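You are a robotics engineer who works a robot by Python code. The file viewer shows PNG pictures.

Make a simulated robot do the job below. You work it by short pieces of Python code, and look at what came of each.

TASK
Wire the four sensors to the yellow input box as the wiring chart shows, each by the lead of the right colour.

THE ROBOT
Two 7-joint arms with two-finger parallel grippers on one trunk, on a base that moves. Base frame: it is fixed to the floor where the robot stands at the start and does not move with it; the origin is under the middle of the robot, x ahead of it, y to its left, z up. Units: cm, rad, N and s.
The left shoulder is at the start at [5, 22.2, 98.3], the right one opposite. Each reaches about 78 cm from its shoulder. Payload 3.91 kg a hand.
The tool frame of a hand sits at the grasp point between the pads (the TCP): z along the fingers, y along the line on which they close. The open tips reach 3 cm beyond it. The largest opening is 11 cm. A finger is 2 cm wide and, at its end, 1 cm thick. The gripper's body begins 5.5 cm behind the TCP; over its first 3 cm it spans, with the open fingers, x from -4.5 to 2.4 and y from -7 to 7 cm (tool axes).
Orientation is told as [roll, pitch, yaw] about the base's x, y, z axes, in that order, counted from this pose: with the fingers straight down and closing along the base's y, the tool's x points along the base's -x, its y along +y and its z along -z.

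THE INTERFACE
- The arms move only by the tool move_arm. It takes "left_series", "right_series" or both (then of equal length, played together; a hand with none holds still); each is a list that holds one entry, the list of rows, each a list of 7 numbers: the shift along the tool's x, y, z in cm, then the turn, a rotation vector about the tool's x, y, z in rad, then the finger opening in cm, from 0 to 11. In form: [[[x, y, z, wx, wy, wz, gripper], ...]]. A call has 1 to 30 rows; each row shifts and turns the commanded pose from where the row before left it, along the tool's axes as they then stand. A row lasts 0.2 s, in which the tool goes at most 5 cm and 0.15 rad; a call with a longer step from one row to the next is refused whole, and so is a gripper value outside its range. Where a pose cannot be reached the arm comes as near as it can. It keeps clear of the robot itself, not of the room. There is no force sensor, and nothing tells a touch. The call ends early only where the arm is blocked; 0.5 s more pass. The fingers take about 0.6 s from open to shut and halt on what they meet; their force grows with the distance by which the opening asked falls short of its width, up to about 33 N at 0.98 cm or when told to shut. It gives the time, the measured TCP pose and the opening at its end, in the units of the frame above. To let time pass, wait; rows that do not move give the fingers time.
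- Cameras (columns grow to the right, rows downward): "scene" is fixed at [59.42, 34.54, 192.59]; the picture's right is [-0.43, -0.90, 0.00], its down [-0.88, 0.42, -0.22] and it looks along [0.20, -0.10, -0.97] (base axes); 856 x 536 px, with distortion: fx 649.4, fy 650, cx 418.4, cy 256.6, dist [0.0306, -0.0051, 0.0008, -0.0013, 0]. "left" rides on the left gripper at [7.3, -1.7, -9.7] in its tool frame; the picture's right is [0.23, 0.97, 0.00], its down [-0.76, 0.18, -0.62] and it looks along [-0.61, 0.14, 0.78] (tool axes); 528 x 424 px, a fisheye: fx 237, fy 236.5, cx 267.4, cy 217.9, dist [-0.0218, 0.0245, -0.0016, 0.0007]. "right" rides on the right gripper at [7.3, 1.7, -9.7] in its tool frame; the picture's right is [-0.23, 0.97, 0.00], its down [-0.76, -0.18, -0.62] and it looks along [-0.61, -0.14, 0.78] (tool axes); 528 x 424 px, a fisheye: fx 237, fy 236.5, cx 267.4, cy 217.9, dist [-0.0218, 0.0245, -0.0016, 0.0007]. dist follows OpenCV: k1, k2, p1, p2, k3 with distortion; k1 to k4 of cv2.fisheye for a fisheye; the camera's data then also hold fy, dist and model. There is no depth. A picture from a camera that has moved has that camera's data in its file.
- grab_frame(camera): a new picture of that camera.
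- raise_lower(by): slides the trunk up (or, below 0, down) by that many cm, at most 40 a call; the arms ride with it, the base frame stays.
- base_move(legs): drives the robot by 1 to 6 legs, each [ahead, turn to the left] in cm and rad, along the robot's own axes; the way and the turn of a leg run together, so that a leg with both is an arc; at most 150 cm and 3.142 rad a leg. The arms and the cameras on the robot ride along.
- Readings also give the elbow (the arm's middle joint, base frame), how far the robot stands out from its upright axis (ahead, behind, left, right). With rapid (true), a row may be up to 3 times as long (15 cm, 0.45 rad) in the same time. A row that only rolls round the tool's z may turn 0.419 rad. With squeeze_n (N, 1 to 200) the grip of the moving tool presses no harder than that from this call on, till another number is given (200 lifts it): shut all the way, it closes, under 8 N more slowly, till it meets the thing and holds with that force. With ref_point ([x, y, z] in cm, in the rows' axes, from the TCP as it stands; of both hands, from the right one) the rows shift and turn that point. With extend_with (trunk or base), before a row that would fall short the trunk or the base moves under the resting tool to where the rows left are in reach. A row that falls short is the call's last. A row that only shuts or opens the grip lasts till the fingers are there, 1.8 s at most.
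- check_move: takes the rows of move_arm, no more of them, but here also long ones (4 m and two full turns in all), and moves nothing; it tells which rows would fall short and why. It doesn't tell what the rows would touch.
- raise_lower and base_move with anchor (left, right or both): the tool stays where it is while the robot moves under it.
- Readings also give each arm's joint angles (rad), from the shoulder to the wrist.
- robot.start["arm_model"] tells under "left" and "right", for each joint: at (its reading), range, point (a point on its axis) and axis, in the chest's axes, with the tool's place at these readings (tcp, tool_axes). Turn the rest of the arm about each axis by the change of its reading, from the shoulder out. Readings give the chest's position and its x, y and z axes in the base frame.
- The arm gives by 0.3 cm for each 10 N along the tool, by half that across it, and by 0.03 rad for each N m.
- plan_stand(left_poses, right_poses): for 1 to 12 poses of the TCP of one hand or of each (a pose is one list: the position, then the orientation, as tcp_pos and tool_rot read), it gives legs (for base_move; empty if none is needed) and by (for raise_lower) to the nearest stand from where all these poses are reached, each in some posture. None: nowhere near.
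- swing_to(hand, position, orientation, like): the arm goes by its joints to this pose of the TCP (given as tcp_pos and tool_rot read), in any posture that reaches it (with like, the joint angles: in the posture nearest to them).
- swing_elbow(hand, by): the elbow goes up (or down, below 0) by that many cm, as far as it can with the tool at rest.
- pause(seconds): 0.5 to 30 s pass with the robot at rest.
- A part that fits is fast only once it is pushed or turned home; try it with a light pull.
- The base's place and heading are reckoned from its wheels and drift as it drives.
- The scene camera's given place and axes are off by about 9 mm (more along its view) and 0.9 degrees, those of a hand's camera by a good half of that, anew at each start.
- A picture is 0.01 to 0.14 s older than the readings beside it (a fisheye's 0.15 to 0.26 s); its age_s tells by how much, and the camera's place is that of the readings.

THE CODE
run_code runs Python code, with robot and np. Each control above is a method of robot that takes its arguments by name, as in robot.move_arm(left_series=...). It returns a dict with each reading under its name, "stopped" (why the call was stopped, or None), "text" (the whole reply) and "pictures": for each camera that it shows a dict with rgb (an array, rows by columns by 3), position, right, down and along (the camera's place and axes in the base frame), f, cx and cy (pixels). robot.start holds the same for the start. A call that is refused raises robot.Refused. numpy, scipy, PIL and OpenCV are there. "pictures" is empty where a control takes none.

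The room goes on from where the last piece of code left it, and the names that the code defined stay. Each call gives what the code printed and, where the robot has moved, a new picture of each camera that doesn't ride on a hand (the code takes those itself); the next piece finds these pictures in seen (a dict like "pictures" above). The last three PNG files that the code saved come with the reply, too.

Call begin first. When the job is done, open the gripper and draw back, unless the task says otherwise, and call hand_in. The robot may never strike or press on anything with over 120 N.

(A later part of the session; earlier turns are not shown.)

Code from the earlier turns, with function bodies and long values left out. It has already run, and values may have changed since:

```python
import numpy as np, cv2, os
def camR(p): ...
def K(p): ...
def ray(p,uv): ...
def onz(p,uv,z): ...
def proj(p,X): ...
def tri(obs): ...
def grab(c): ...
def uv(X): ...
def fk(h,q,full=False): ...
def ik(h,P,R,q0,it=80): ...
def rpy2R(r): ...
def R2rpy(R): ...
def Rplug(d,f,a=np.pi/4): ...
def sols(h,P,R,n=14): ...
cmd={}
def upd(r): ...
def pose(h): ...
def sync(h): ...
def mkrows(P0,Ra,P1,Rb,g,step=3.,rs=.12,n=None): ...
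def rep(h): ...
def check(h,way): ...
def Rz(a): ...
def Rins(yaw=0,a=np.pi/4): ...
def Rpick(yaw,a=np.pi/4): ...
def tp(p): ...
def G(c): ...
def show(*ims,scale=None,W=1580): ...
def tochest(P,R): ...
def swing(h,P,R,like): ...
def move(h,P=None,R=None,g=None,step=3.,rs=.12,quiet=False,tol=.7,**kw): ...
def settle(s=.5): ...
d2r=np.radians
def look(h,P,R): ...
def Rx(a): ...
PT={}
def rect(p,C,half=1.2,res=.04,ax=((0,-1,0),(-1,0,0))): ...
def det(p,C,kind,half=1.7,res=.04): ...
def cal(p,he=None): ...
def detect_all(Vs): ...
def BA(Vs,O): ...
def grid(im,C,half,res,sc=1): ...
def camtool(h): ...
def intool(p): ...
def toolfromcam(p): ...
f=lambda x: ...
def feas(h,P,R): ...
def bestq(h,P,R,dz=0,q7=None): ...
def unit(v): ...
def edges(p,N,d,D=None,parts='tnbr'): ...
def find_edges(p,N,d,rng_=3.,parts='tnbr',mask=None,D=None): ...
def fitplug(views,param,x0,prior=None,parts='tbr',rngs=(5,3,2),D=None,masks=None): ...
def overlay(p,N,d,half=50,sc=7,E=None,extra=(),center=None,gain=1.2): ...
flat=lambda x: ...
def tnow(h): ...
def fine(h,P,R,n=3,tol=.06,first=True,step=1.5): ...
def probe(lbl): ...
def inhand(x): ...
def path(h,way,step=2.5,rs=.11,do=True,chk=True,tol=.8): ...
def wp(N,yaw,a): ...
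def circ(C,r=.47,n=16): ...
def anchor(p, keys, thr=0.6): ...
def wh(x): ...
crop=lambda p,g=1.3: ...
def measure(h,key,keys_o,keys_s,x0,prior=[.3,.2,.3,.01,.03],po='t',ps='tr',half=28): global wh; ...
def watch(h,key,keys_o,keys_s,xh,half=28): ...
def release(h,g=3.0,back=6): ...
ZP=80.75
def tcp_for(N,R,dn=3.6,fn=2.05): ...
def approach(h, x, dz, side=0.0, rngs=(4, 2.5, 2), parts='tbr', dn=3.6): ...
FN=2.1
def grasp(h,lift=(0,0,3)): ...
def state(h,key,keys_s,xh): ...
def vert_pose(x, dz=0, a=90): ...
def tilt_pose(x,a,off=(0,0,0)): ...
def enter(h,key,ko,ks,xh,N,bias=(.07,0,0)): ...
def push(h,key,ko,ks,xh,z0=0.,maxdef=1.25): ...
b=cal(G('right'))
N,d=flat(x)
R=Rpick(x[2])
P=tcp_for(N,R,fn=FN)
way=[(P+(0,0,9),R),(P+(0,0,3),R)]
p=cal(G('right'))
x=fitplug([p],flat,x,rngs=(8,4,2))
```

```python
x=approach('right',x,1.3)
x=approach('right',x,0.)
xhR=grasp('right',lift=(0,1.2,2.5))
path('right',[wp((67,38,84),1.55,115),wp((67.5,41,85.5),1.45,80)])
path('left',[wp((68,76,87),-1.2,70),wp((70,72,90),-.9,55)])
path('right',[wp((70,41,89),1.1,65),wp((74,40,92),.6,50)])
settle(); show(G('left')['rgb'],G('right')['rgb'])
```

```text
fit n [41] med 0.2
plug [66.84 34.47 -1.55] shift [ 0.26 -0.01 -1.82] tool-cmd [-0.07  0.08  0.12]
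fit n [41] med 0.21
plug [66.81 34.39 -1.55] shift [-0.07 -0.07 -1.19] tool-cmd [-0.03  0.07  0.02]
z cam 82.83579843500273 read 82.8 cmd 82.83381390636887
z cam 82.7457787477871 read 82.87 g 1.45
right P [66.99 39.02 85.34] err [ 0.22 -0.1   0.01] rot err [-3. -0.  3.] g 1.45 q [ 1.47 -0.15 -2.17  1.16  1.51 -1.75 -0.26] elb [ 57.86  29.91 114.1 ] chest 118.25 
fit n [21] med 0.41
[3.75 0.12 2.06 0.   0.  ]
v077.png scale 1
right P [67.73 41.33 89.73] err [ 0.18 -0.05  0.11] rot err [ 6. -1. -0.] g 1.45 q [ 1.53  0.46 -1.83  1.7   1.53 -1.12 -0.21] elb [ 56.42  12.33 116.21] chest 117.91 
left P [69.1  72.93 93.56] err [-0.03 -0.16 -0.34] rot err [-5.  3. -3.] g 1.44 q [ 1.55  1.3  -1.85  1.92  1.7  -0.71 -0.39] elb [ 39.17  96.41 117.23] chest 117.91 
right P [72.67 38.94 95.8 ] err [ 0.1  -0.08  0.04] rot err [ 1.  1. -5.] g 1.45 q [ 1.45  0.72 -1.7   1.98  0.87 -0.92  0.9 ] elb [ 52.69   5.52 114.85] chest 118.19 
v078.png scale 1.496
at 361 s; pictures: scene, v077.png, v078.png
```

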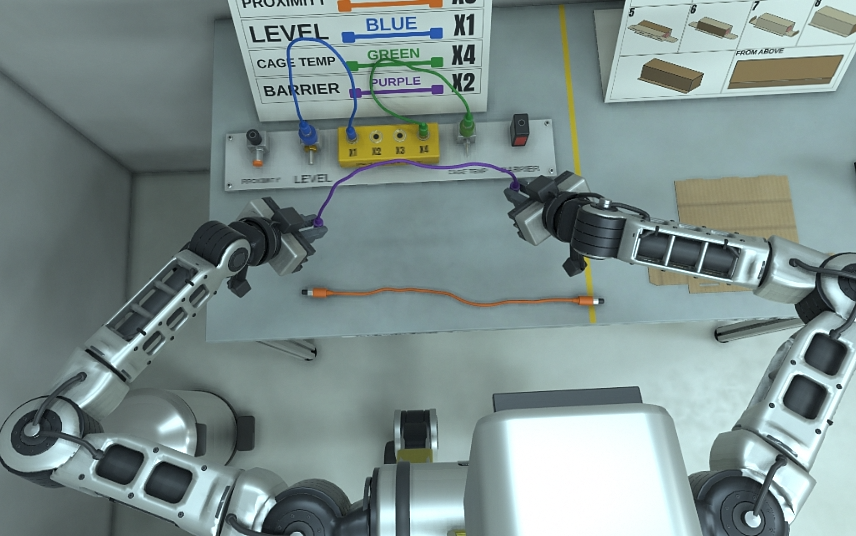

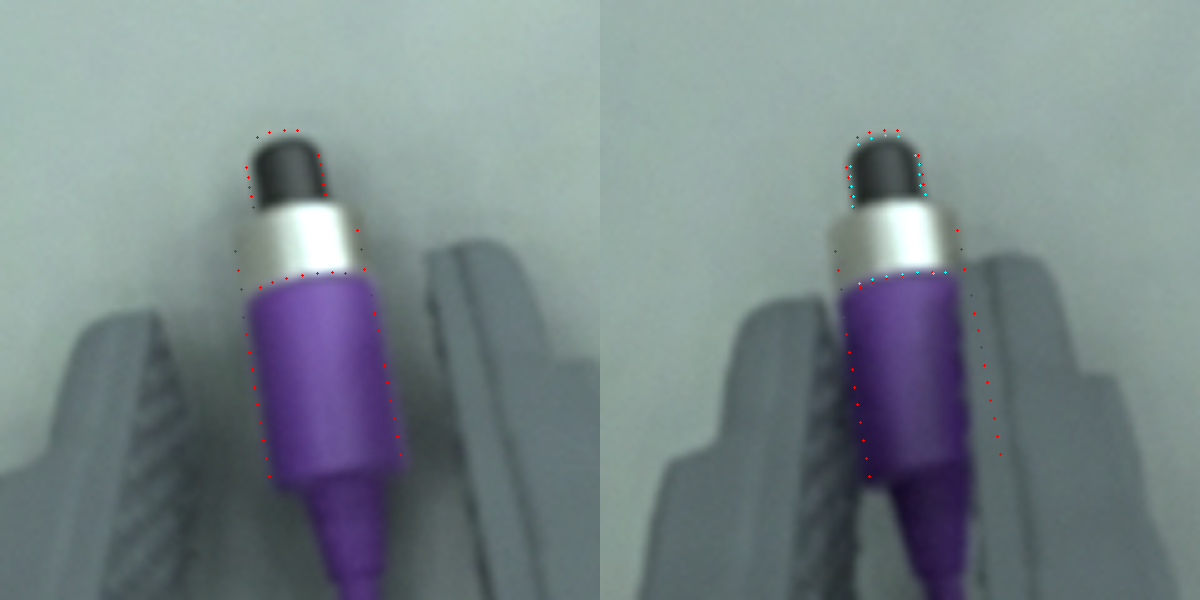

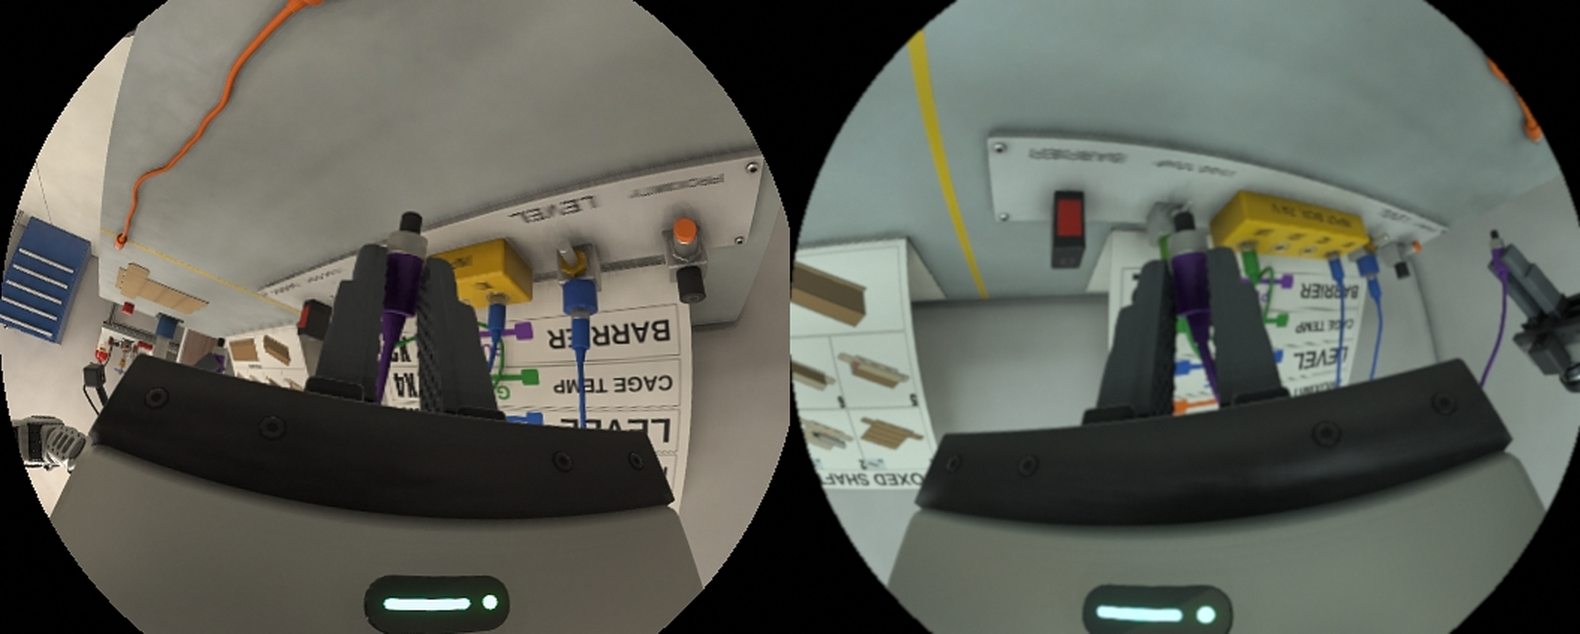

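```python
S=PT['barr']
path('left',[wp((74,62,92),-.6,45)])
path('right',[wp((83,37.5,92),.25,45),wp(S+(0,0,4.5),.15,45),wp(S+(0,0,2.2),.15,45)])
path('left',[wp((78,50,92),-.5,42)])
settle()
xh,N,d=measure('right','barr',['barr','X3','X2'],['barr','X3','X2'],[3.72,.1,2.02,0,0],prior=[.3,.2,.15,.003,.003],half=28)
show(measure.v[0]['rgb'],measure.v[1]['rgb'])
```

```text
left P [72.23 63.08 95.1 ] err [-0.08 -0.08 -0.5 ] rot err [-3.  7. -1.] g 1.44 q [ 1.5   1.07 -1.83  2.07  0.88 -0.64  0.74] elb [ 45.2   93.16 116.42] chest 117.94 
right P [86.8  36.44 92.15] err [ 0.12 -0.14 -0.04] rot err [-0.  2.  3.] g 1.45 q [ 1.36  0.46 -1.65  1.4   0.69 -0.91  1.14] elb [ 55.89  12.1  111.79] chest 117.91 
left P [75.8  51.18 95.03] err [-0.24  0.1  -0.46] rot err [-3.  5.  3.] g 1.44 q [ 1.39  0.65 -1.7   1.9   0.61 -0.89  1.13] elb [ 53.99  84.31 113.17] chest 117.97 
    barr score 0.27 dpx [-0.8   0.17]
    X3 score 0.98 dpx [-1.34 -0.36]
    X2 score 0.98 dpx [-1.35 -0.46]
   shift [-0.01  0.13  0.03]
    barr score 0.79 dpx [-0.73 -0.27]
    X3 score 0.97 dpx [-1.44 -0.74]
    X2 score 0.96 dpx [-1.27 -0.57]
   shift [-0.09  0.04  0.09]
fit n [14, 21] med 0.41
inhand [ 3.75  0.07  2.1  -0.    0.  ] N-S [0.1  0.04 2.17] tip-S [0.1  0.04 1.02] d [-0. -0. -1.] tool-cmd [ 0.07 -0.04  0.12]
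v079.png scale 1
v080.png scale 1.496
at 367 s; pictures: scene, v079.png, v080.png
```

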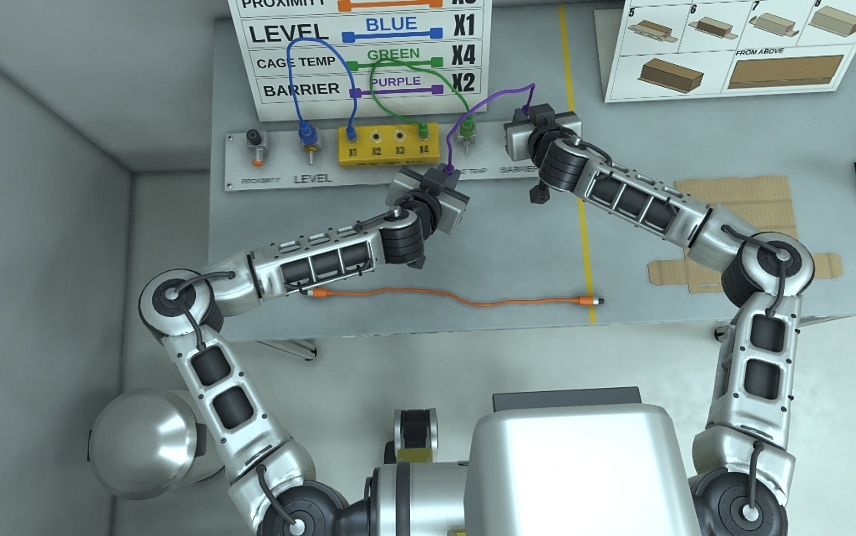

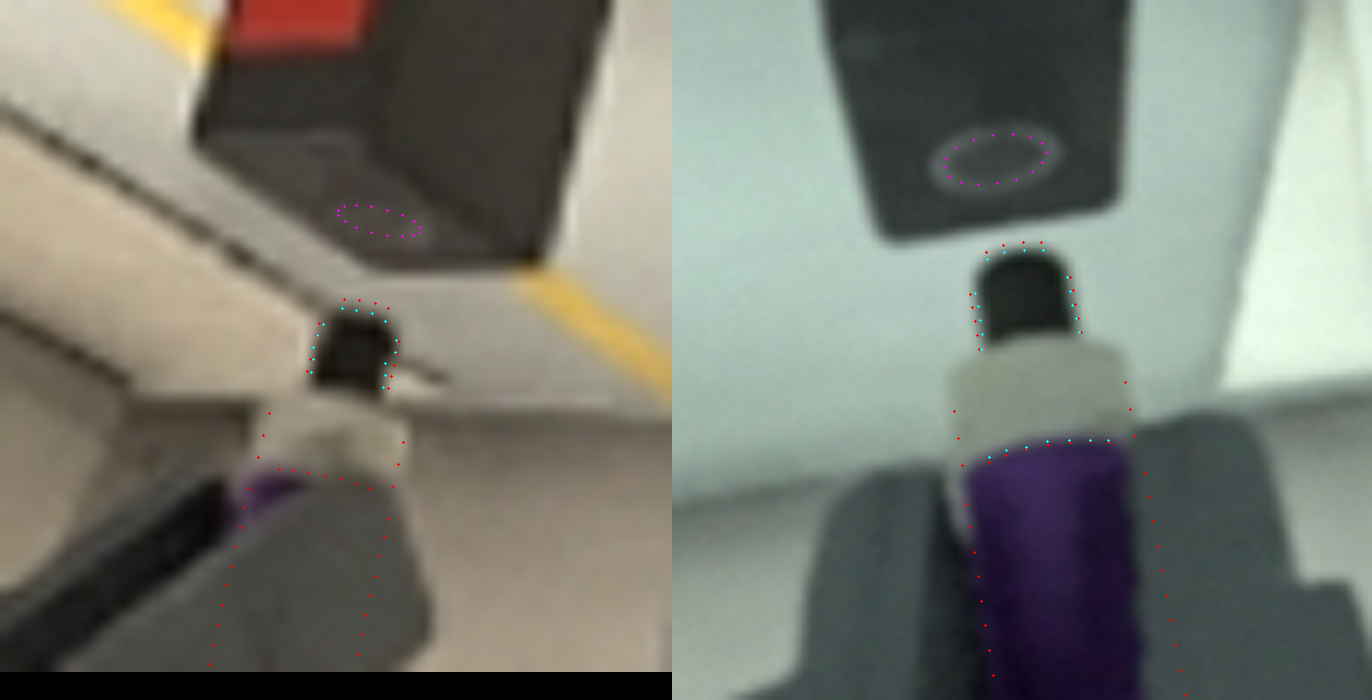

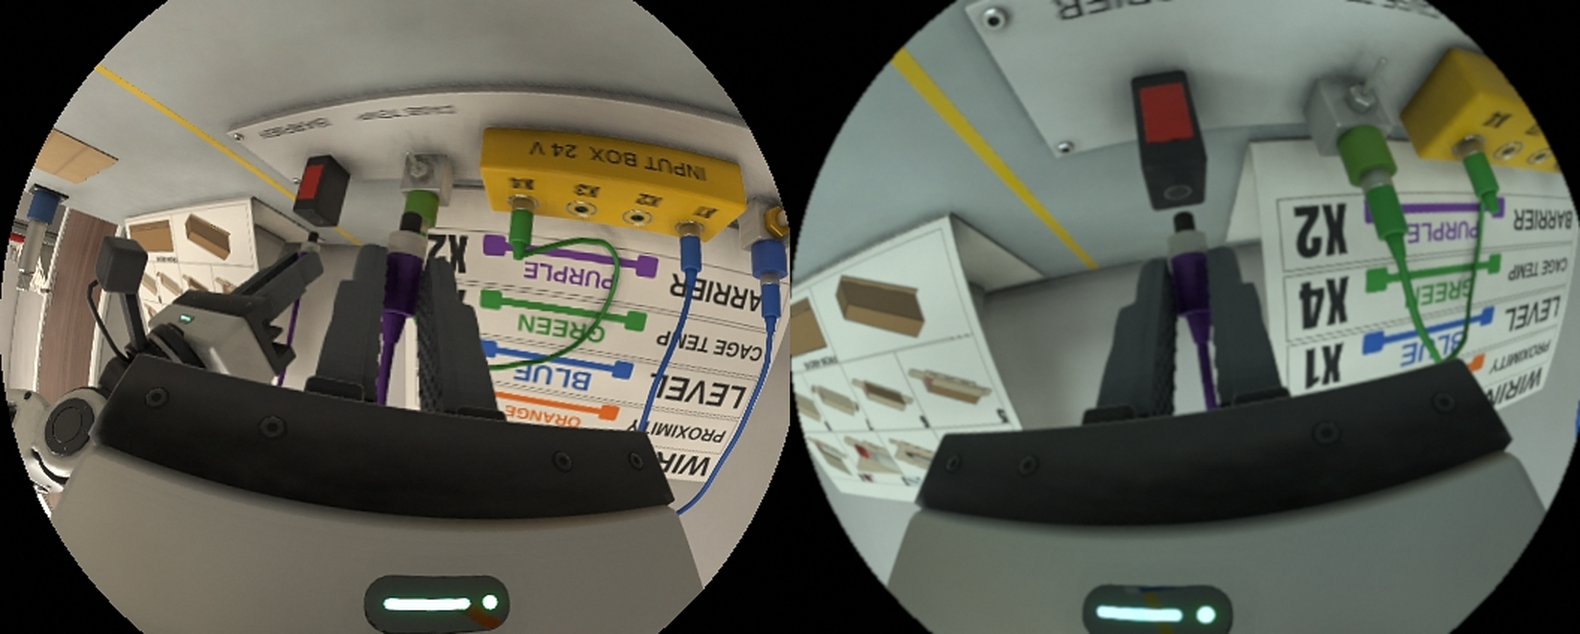

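```python
xh=enter('right','barr',['X3','X2'],['barr','X3','X2'],xh,N,bias=(.02,0,0))
```

```text
X3 score 0.98 dpx [-1.4  -0.32]
    X2 score 0.98 dpx [-1.47 -0.39]
   shift [-0.02  0.15  0.02]
    barr score 0.77 dpx [-0.11 -0.93]
    X3 score 0.97 dpx [-1.42 -0.26]
    X2 score 0.95 dpx [-1.3  -0.15]
   shift [-0.11 -0.    0.11]
fit n [14, 21] med 0.39
inhand [3.74 0.07 2.1  0.   0.  ] N-S [-0.05  0.04  1.62] tip-S [-0.05  0.04  0.47] d [ 0.  0. -1.] tool-cmd [-0.01  0.    0.19]
v081.png scale 1
N-S [-0.07 -0.07  0.84] tool-cmd [-0.08 -0.07  0.31] read-cmd [-0.13 -0.08  0.28] rot [1. 4. 2.] g 1.41
v082.png scale 1
at 370 s; pictures: scene, v081.png, v082.png
```

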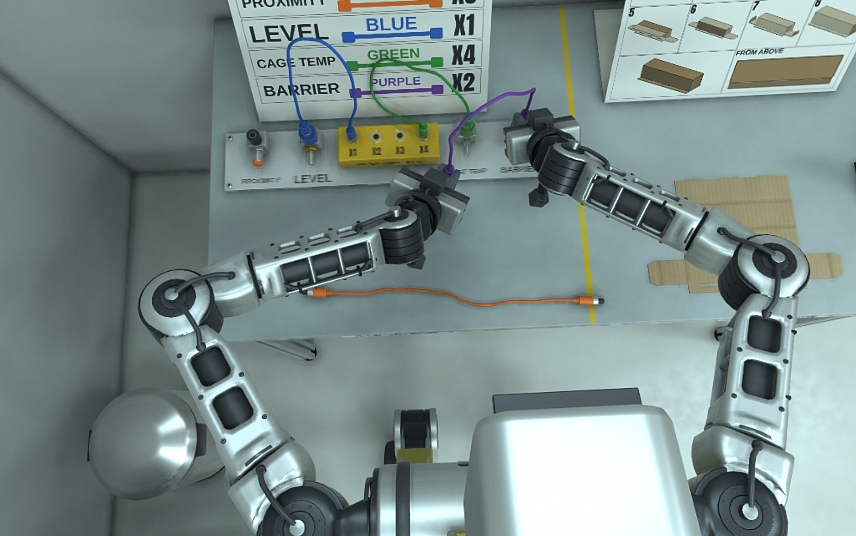

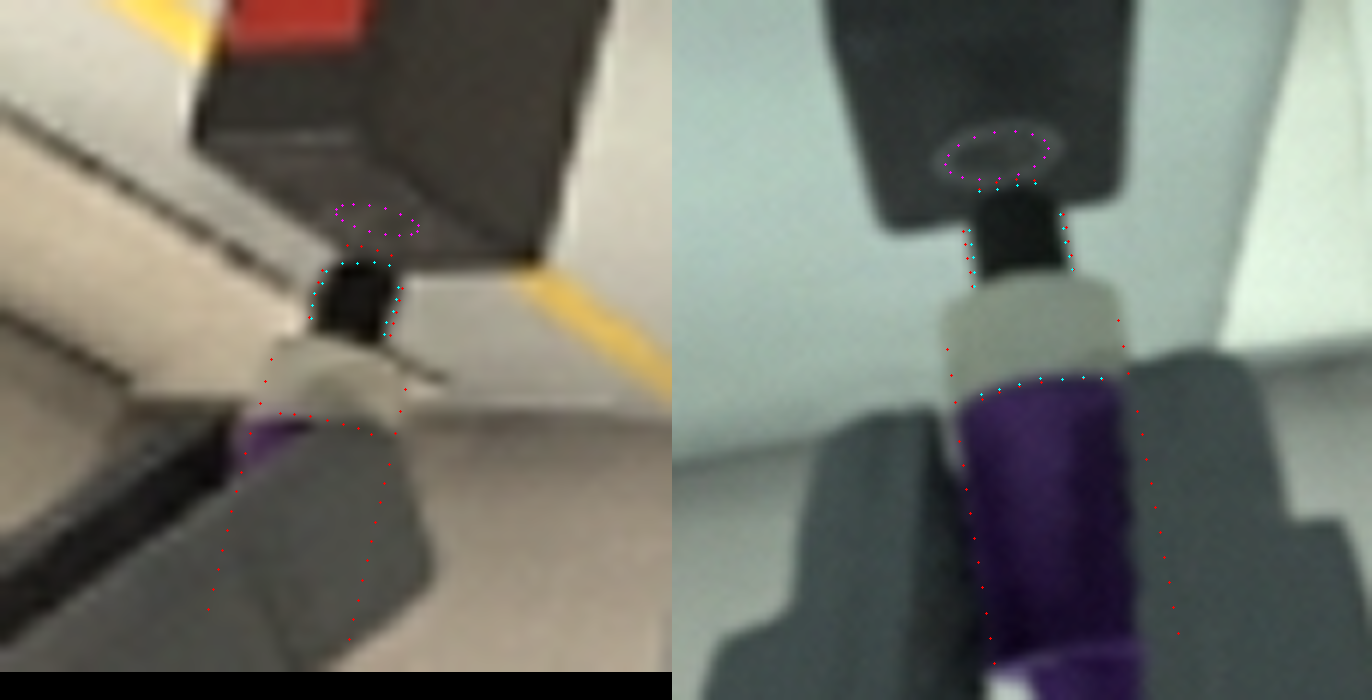

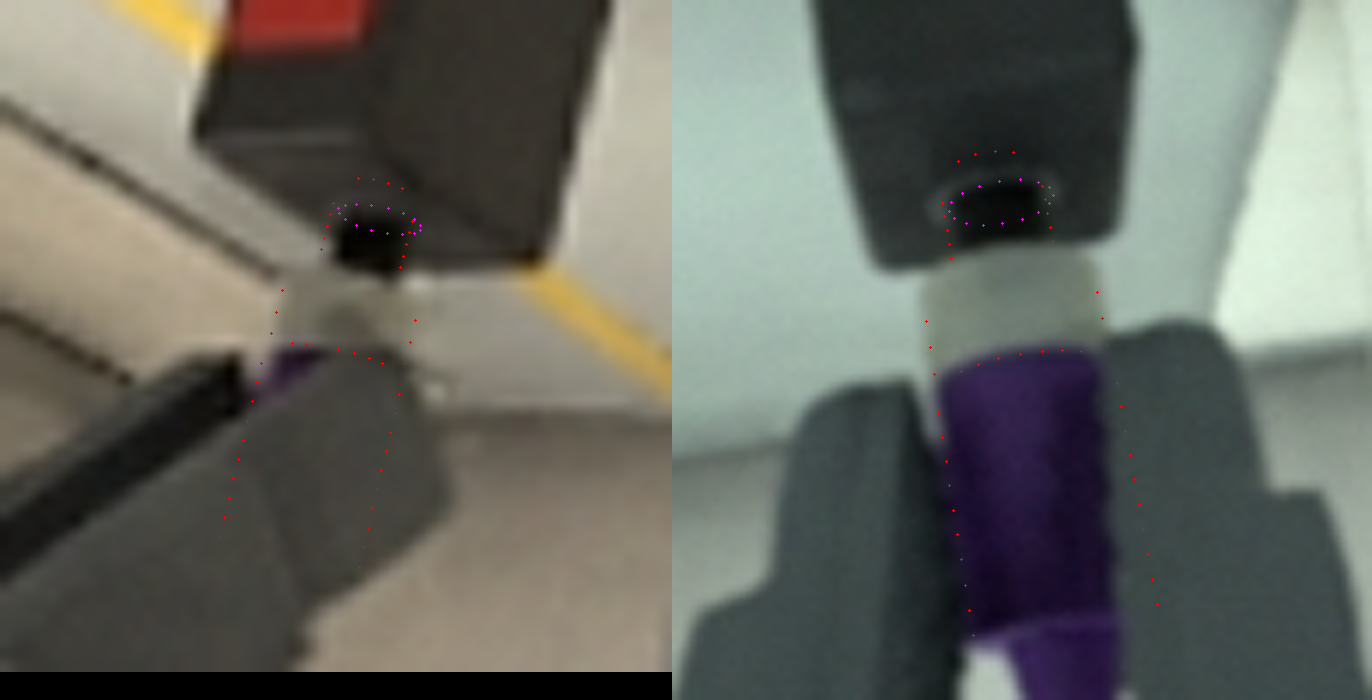

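```python
def push(h,key,ko,ks,xh,z0=0.,maxdef=1.25):
    for i in range(8):
        move(h,cmd[h][0]+(0,0,-.3),step=.15,quiet=True,tol=2.); settle()
        e,df=state(h,key,ks,xh); dz=df[2]-z0
        if e[2]<.18 or dz>maxdef: break
    if e[2]<.18:
        if dz<.75: move(h,cmd[h][0]+(0,0,dz-.82),step=.15,quiet=True,tol=2.); settle(); e,df=state(h,key,ks,xh); dz=df[2]-z0
        move(h,cmd[h][0]+(0,0,dz+.22),step=.25,quiet=True,tol=2.); settle(); print('pull:')
    watch(h,key,ko,ks,xh)
push('right','barr',['X3','X2'],['X3','X2'],xh,z0=.17)
```

```text
N-S [-0.04 -0.04  0.62] tool-cmd [-0.06 -0.06  0.4 ] read-cmd [ 0.05 -0.06  0.3 ] g 1.41
  N-S [-0.08 -0.03  0.49] tool-cmd [-0.12 -0.03  0.55] read-cmd [0.05 0.04 0.56] g 1.41
  N-S [0.04 0.12 0.33] tool-cmd [-0.01  0.12  0.68] read-cmd [-0.08 -0.12  0.64] g 1.41
  N-S [-0.04 -0.04  0.03] tool-cmd [-0.08 -0.05  0.68] read-cmd [-0.09 -0.05  0.66] g 1.41
  N-S [ 0.01  0.03 -0.02] tool-cmd [-0.05  0.01  0.94] read-cmd [-0.1  -0.05  0.97] g 1.41
pull:
N-S [-0.02 -0.02  0.01] tool-cmd [-0.02 -0.02  0.01] read-cmd [-0.04 -0.03 -0.  ] rot [0. 7. 2.] g 1.41
v083.png scale 1
at 378 s; pictures: scene, v083.png
```

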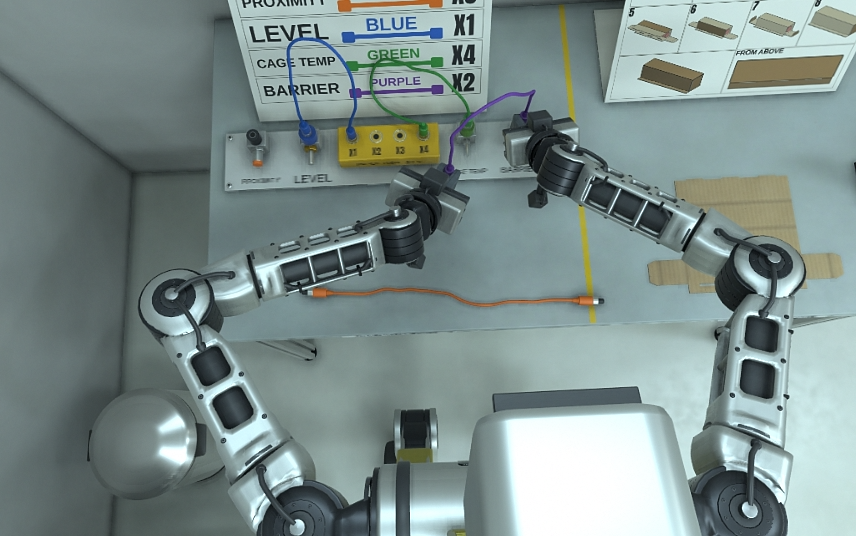

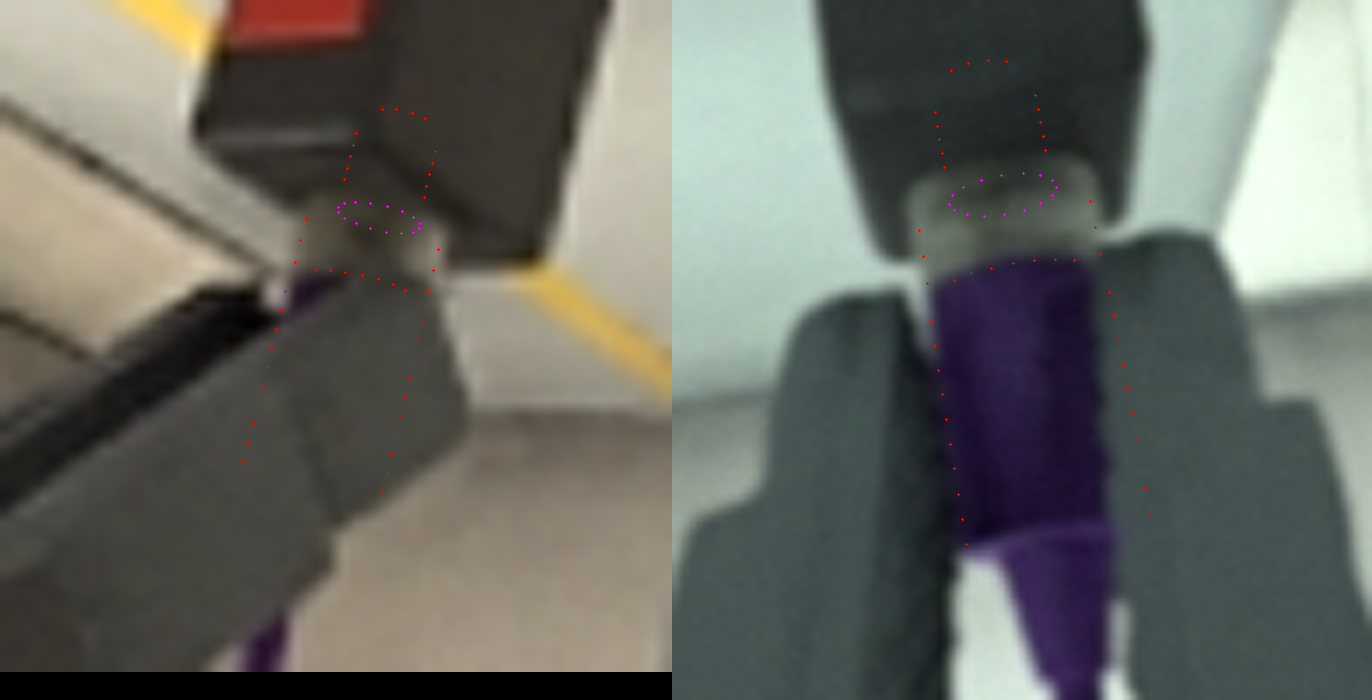

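```python
move('right',cmd['right'][0]+(0,0,-.18),quiet=True)
path('left',[wp((78,57,92),-.3,45)])
release('right'); move('right',g=0,quiet=True)
S=PT['X2']
path('left',[wp((82,62,91),-.1,45),wp(S+(0,0,5),-.05,45),wp(S+(0,0,2.6),-.05,45)])
path('right',[((74,40,97),Rins(.4,d2r(44))),((75,45,95.5),Rins(.6,d2r(42)))])
settle()
xh,N,d=measure('left','X2',['X2','X3'],['X2','X3'],[3.65,-.02,2.09,0,0],prior=[.3,.2,.08,.003,.003],half=28)
show(measure.v[0]['rgb'],measure.v[1]['rgb'])
```

```text
left P [76.07 57.6  95.22] err [ 0.03 -0.01 -0.38] rot err [-2.  5.  0.] g 1.44 q [ 1.4   0.78 -1.69  1.97  0.64 -1.    1.2 ] elb [ 51.55  87.66 113.89] chest 117.83 
right P [80.88 35.63 94.1 ] err [ 0.13  0.02 -0.07] rot err [ 2. -4.  3.] g 3.01 q [ 1.36  0.6  -1.64  1.73  0.61 -1.06  1.26] elb [ 54.24   8.57 112.25] chest 117.82 
left P [85.95 62.52 90.19] err [-0.09  0.04 -0.35] rot err [-4.  7.  3.] g 1.44 q [ 1.33  0.62 -1.69  1.48  0.64 -0.88  1.23] elb [ 53.98  83.71 111.62] chest 117.84 
right P [75.14 44.97 95.52] err [ 0.14 -0.03  0.02] rot err [ 2. -3.  1.] g 0.01 q [ 1.37  0.55 -1.67  1.86  0.63 -0.87  1.05] elb [ 54.69  10.   112.98] chest 118.33 
    X2 score 0.86 dpx [0.56 0.45]
    X3 score 0.96 dpx [-0.3   0.53]
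   shift [ 0.02 -0.03 -0.07]
    X2 score 0.97 dpx [1.88 1.06]
    X3 score 0.96 dpx [2.27 0.73]
   shift [-0.05 -0.14 -0.02]
fit n [14, 14] med 0.19
inhand [3.67 0.01 2.15 0.   0.  ] N-S [-0.05 -0.05  2.16] tip-S [-0.05 -0.05  1.01] d [-0. -0. -1.] tool-cmd [-0.13 -0.04 -0.36]
v084.png scale 1
v085.png scale 1.496
at 388 s; pictures: scene, v084.png, v085.png
```

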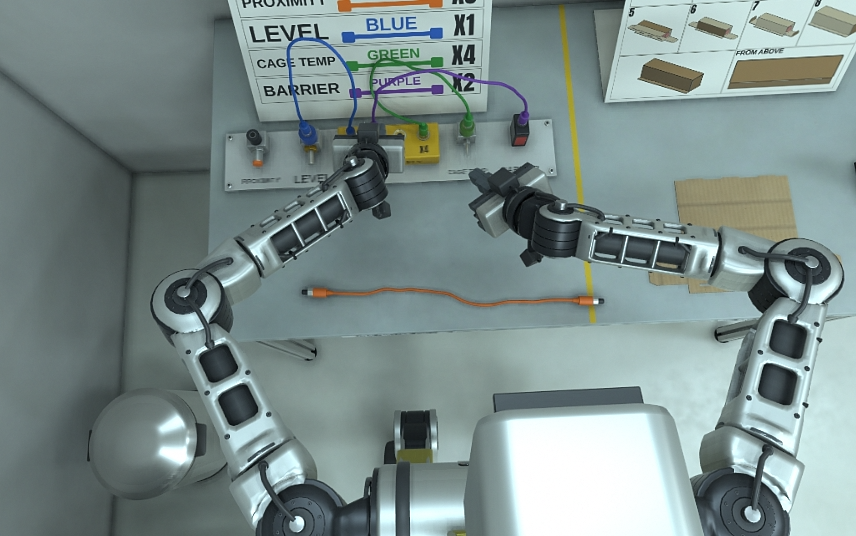

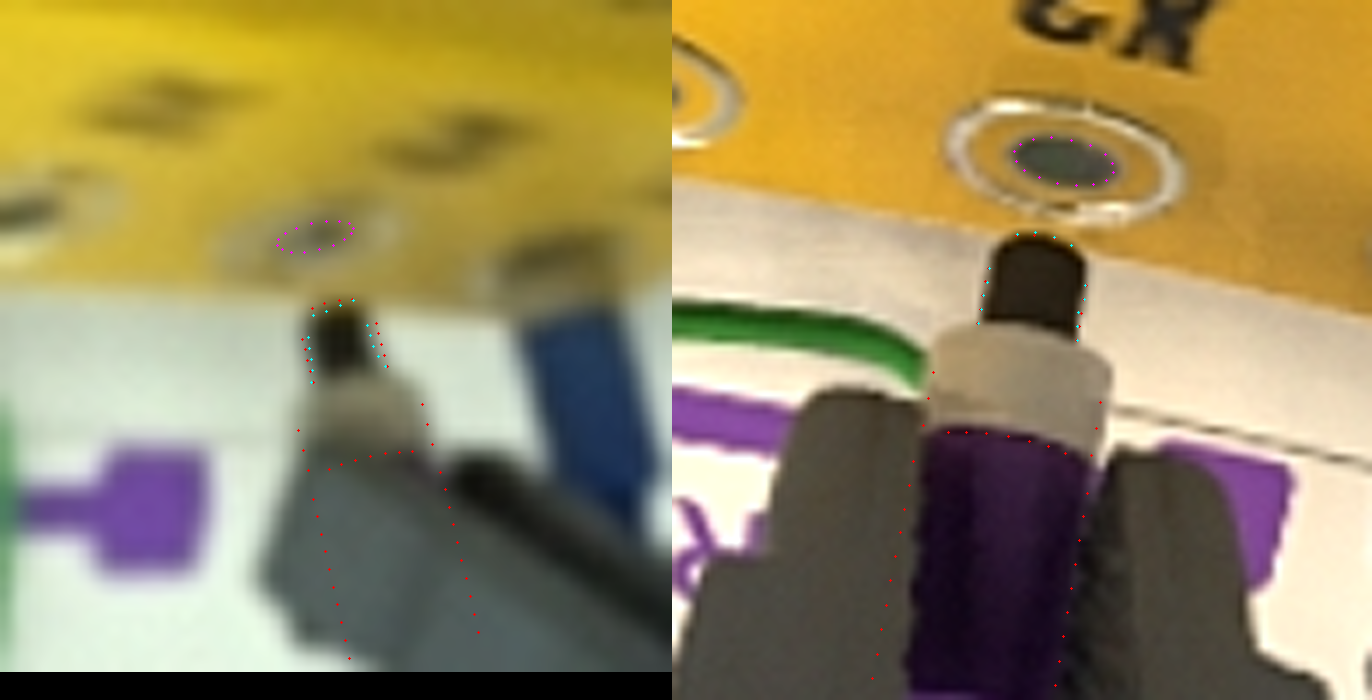

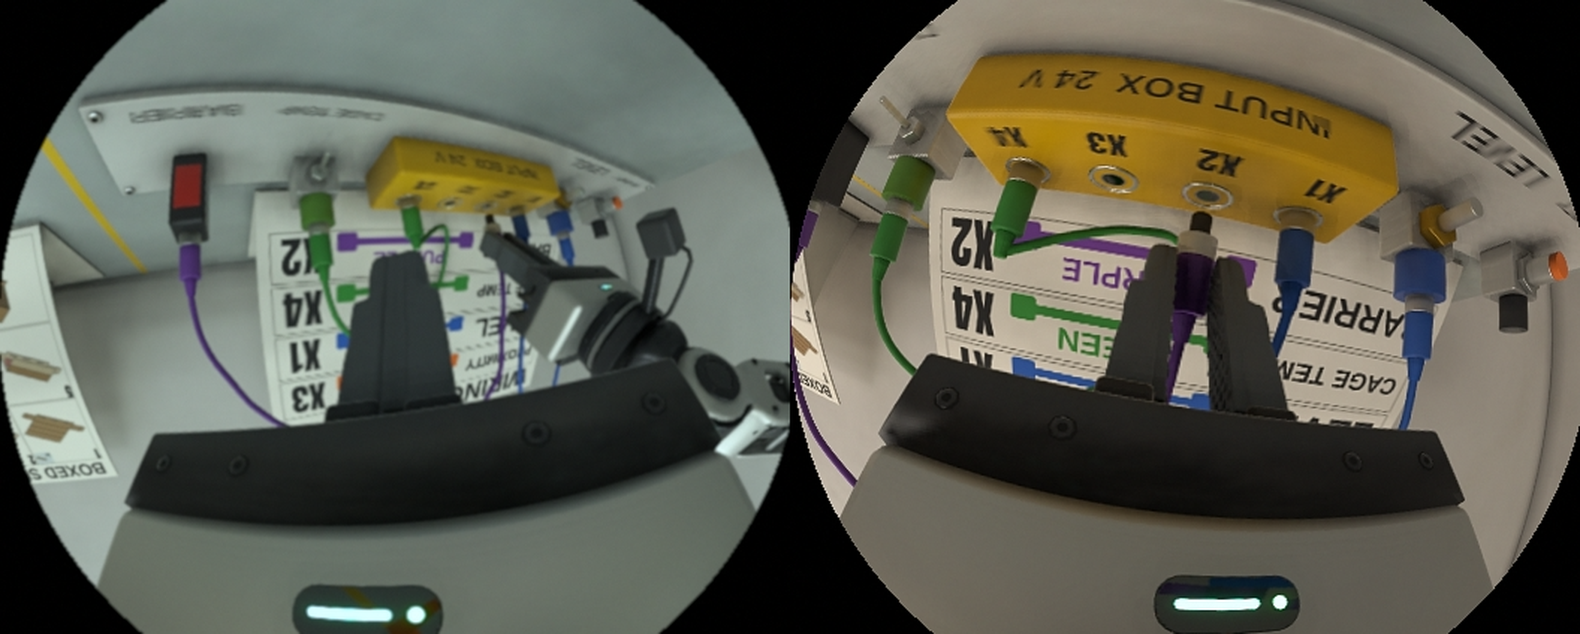

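```python
xh=enter('left','X2',['X3'],['X3','X2'],xh,N)
```

```text
X3 score 0.97 dpx [-0.34  0.64]
   shift [-0.06  0.03 -0.06]
    X3 score 0.97 dpx [ 1.41 -0.3 ]
    X2 score 0.72 dpx [ 1.55 -0.2 ]
   shift [ 0.01 -0.09  0.03]
fit n [14, 14] med 0.25
inhand [ 3.55 -0.01  1.97 -0.   -0.  ] N-S [ 0.06 -0.01  1.53] tip-S [ 0.05 -0.01  0.38] d [-0.01 -0.   -1.  ] tool-cmd [ 0.04 -0.04 -0.5 ]
v086.png scale 1
N-S [-0.04 -0.01  0.92] tool-cmd [-0.08 -0.05 -0.31] read-cmd [-0.19  0.03 -0.39] rot [-5.  2.  0.] g 1.44
v087.png scale 1
at 391 s; pictures: scene, v086.png, v087.png
```

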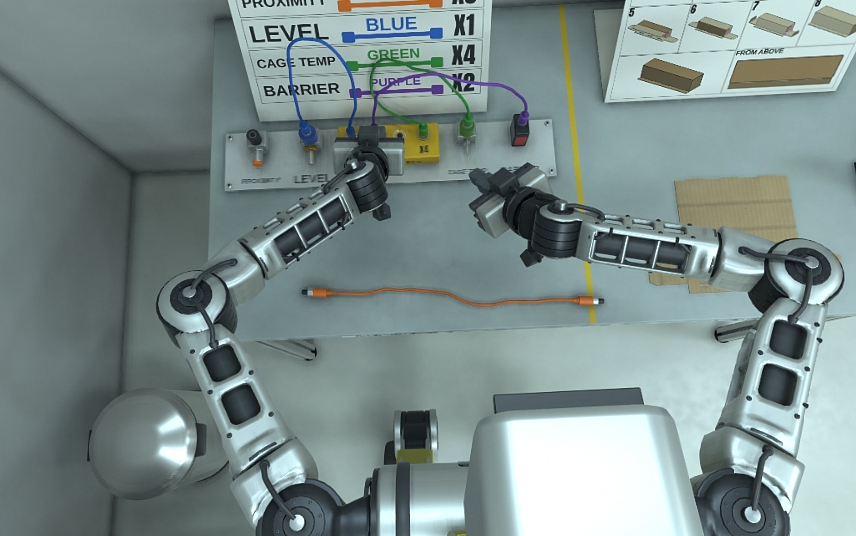

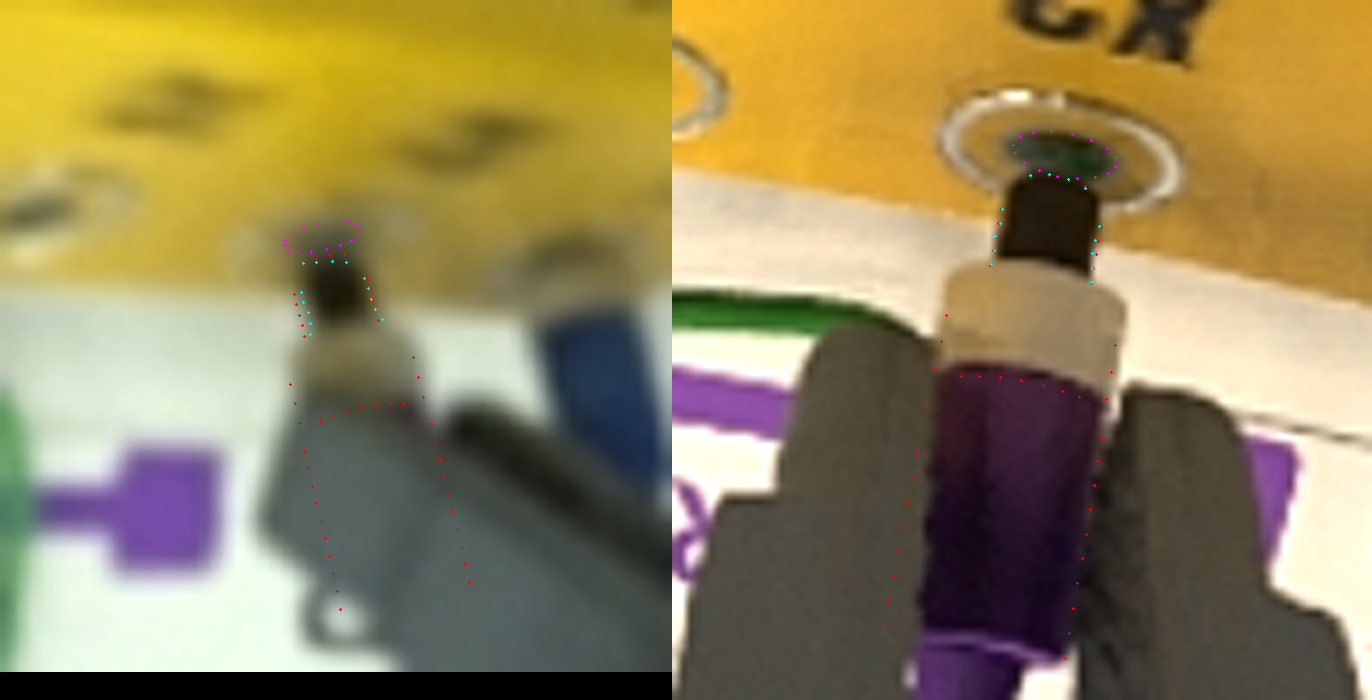

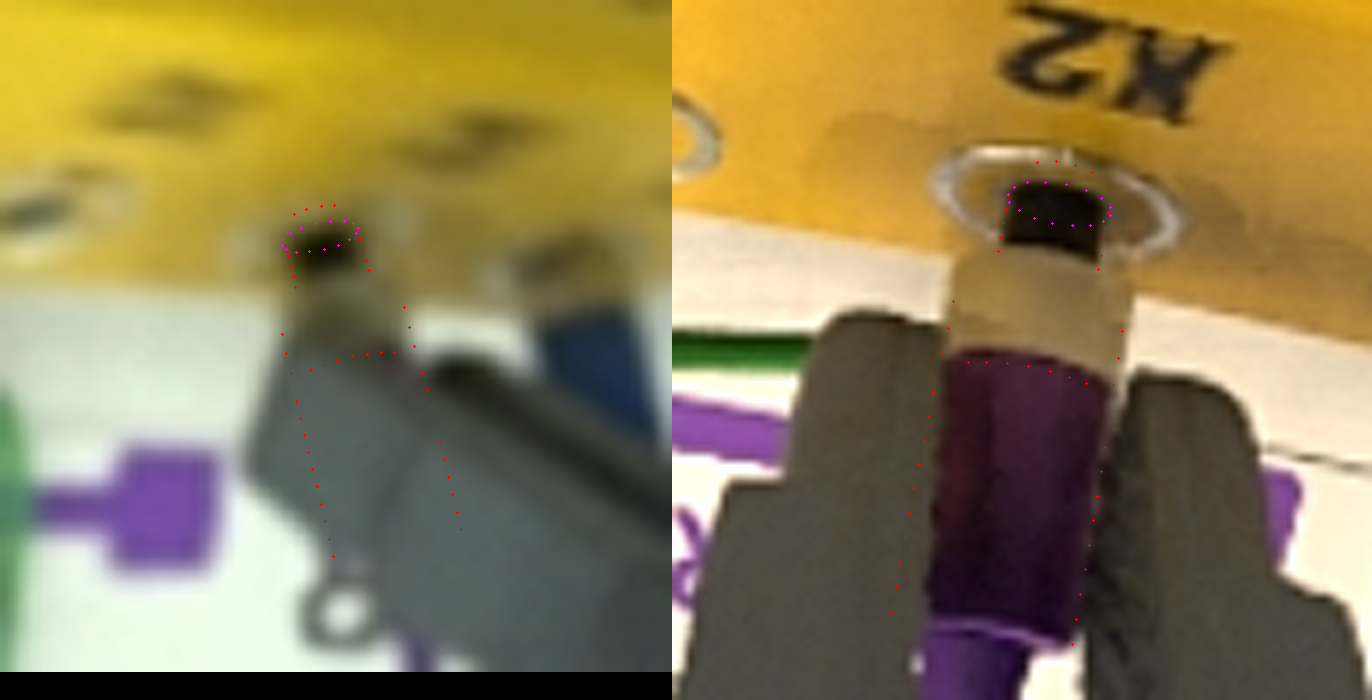

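```python
xh=np.array([3.69,0,2.07,0,0])
push('left','X2',['X3'],['X3'],xh,z0=-.42)
```

```text
N-S [ 0.22 -0.05  0.53] tool-cmd [ 0.06 -0.08 -0.27] read-cmd [-0.19  0.06 -0.22] g 1.44
  N-S [ 0.1  -0.02  0.46] tool-cmd [-0.06 -0.08 -0.04] read-cmd [-0.02 -0.11 -0.11] g 1.44
  N-S [0.02 0.   0.4 ] tool-cmd [-0.15 -0.06  0.19] read-cmd [-0.18  0.05  0.14] g 1.44
  N-S [ 0.15 -0.04 -0.05] tool-cmd [-0.02 -0.1   0.05] read-cmd [-0.09 -0.03  0.  ] g 1.44
  N-S [ 0.07 -0.01 -0.02] tool-cmd [-0.1  -0.09  0.42] read-cmd [-0.11 -0.04  0.36] g 1.44
pull:
N-S [ 0.15 -0.01 -0.04] tool-cmd [ 0.01 -0.07 -0.64] read-cmd [-0.05 -0.02 -0.67] rot [0. 5. 1.] g 1.44
v088.png scale 1
at 399 s; pictures: scene, v088.png
```

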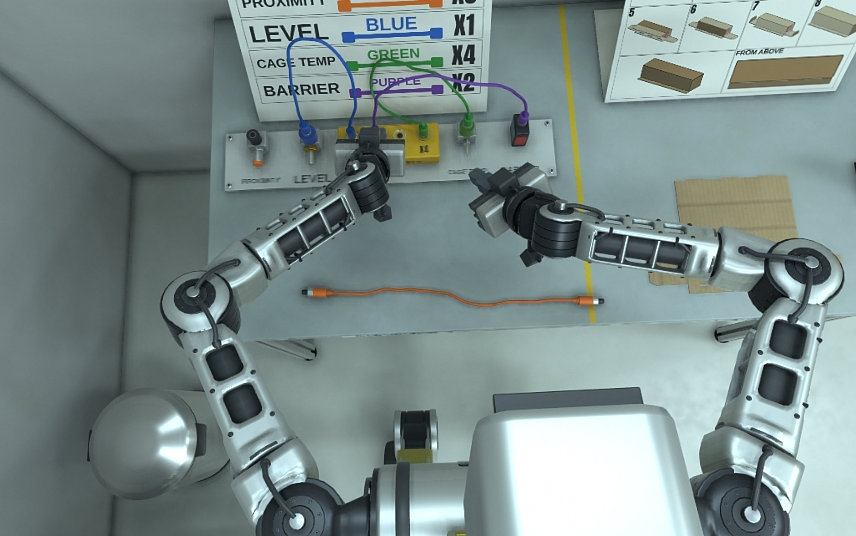

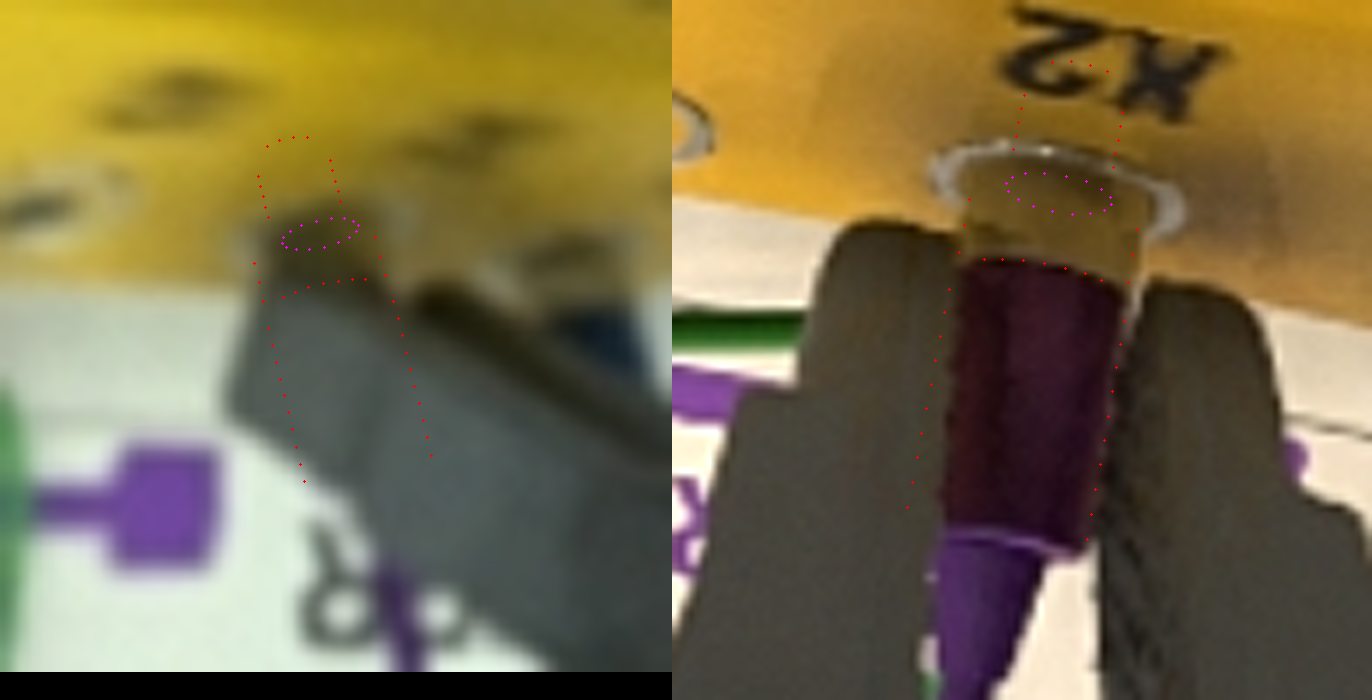

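```python
move('left',cmd['left'][0]+(0,0,-.2),quiet=True)
release('left',g=2.4)
path('right',[((66,20,103),Rins(.5,d2r(70)))])
path('left',[((66,74,101),Rins(-.4,d2r(70)))]); move('left',g=3.0,quiet=True)
for yw in(.2,.35,.5): print('X3 right',yw,bestq('right',tcp_for(PT['X3'],Rins(yw)),Rins(yw)))
print(bestq('right',tcp_for((57.7,25.1,ZP),Rpick(-1.64)),Rpick(-1.64)))
print(bestq('right',*wp((76,64,93),.7,42)))
x=np.array([61.25,75.1,1.5]); N,d=flat(x); R=Rpick(x[2]); P=tcp_for(N,R,fn=FN)
way=[((63,72,97),Rins(-.9,d2r(95))),(P+(0,0,9),R),(P+(0,0,3),R)]
path('left',way+[(P,R)],do=False)
path('left',way); settle()
p=cal(G('left')); x=fitplug([p],flat,x,rngs=(8,4,2)); print(x,toolfromcam(p)[0]-cmd['left'][0])
show(overlay(p,*flat(x),E=fitplug.E[0],half=70,sc=5),p['rgb'],scale=1)
```

```text
left P [83.12 62.61 88.61] err [-0.05 -0.07 -0.82] rot err [1. 3. 5.] g 2.46 q [ 1.28  0.66 -1.7   1.59  0.53 -0.92  1.32] elb [ 53.13  84.79 111.19] chest 118.33 
int angles: [1.367, 0.553, -1.672, 1.862, 0.63, -0.867, 1.049]
right_elbow: [54.14, -12.79, 112.74]
left joints allow a turn about the tool's z of: [5.061, -2.967]
trunk travel left (down, up): [-42.7, 5.6]
robot x, y, heading: [40.3, 32.59, -0.401]
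stands out: [61.8, 29.3, 45.6, 42.0]
chest position: [40.4, 32.8, 118.33]
chest axes: [[0.9181, -0.3963, 0.0], [0.3963, 0.9181, 0.0], [0.0, 0.0, 1.0]]
Traceback (most recent call last):
  File "code83", line 3, in <module>
    release('left',g=2.4)
    ~~~~~~~^^^^^^^^^^^^^^
  File "code39", line 5, in release
    move(h,P-3*f+(0,0,1),step=1.,quiet=True); move(h,P-back*f+(0,0,back*.7),step=2.)
    ~~~~^^^^^^^^^^^^^^^^^^^^^^^^^^^^^^^^^^^^
  File "code11", line 12, in move
    rep(h); print(r['text'][-400:]); sync(h); raise RuntimeError('SHORT')
                                              ^^^^^^^^^^^^^^^^^^^^^^^^^^^
RuntimeError: SHORT
at 401 s; pictures: scene
```

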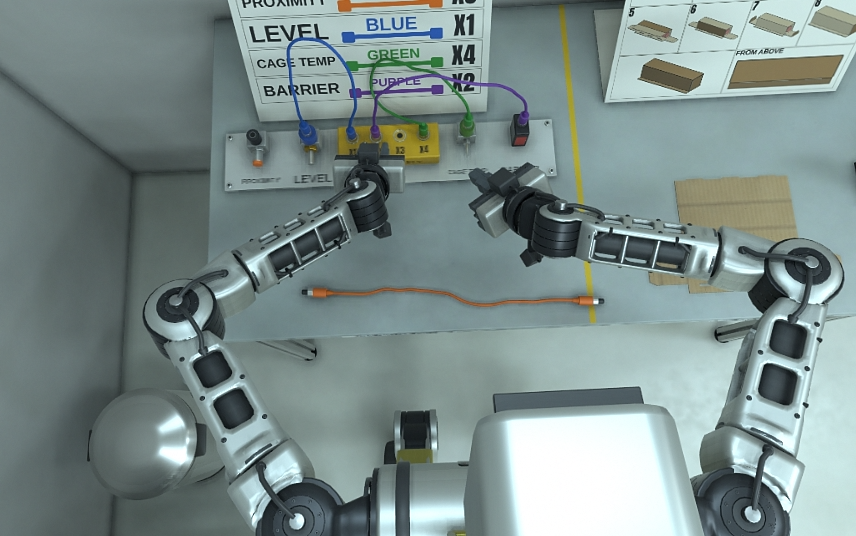

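```python
settle(); a=cal(G('left'))
move('left',cmd['left'][0]+(-3,0,3.5),step=1.5)
settle(); a2=cal(G('left')); print(toolfromcam(a2)[0]-cmd['left'][0])
show(a['rgb'],a2['rgb'])
```

```text
left P [80.26 62.7  92.45] err [0.14 0.08 0.34] rot err [-0. -2. -0.] g 2.46 q [ 1.33  0.75 -1.67  1.79  0.56 -1.04  1.33] elb [ 51.7   87.05 112.79] chest 118.33 
[ 0.1  -0.05  0.29]
v089.png scale 1.496
at 404 s; pictures: scene, v089.png
```

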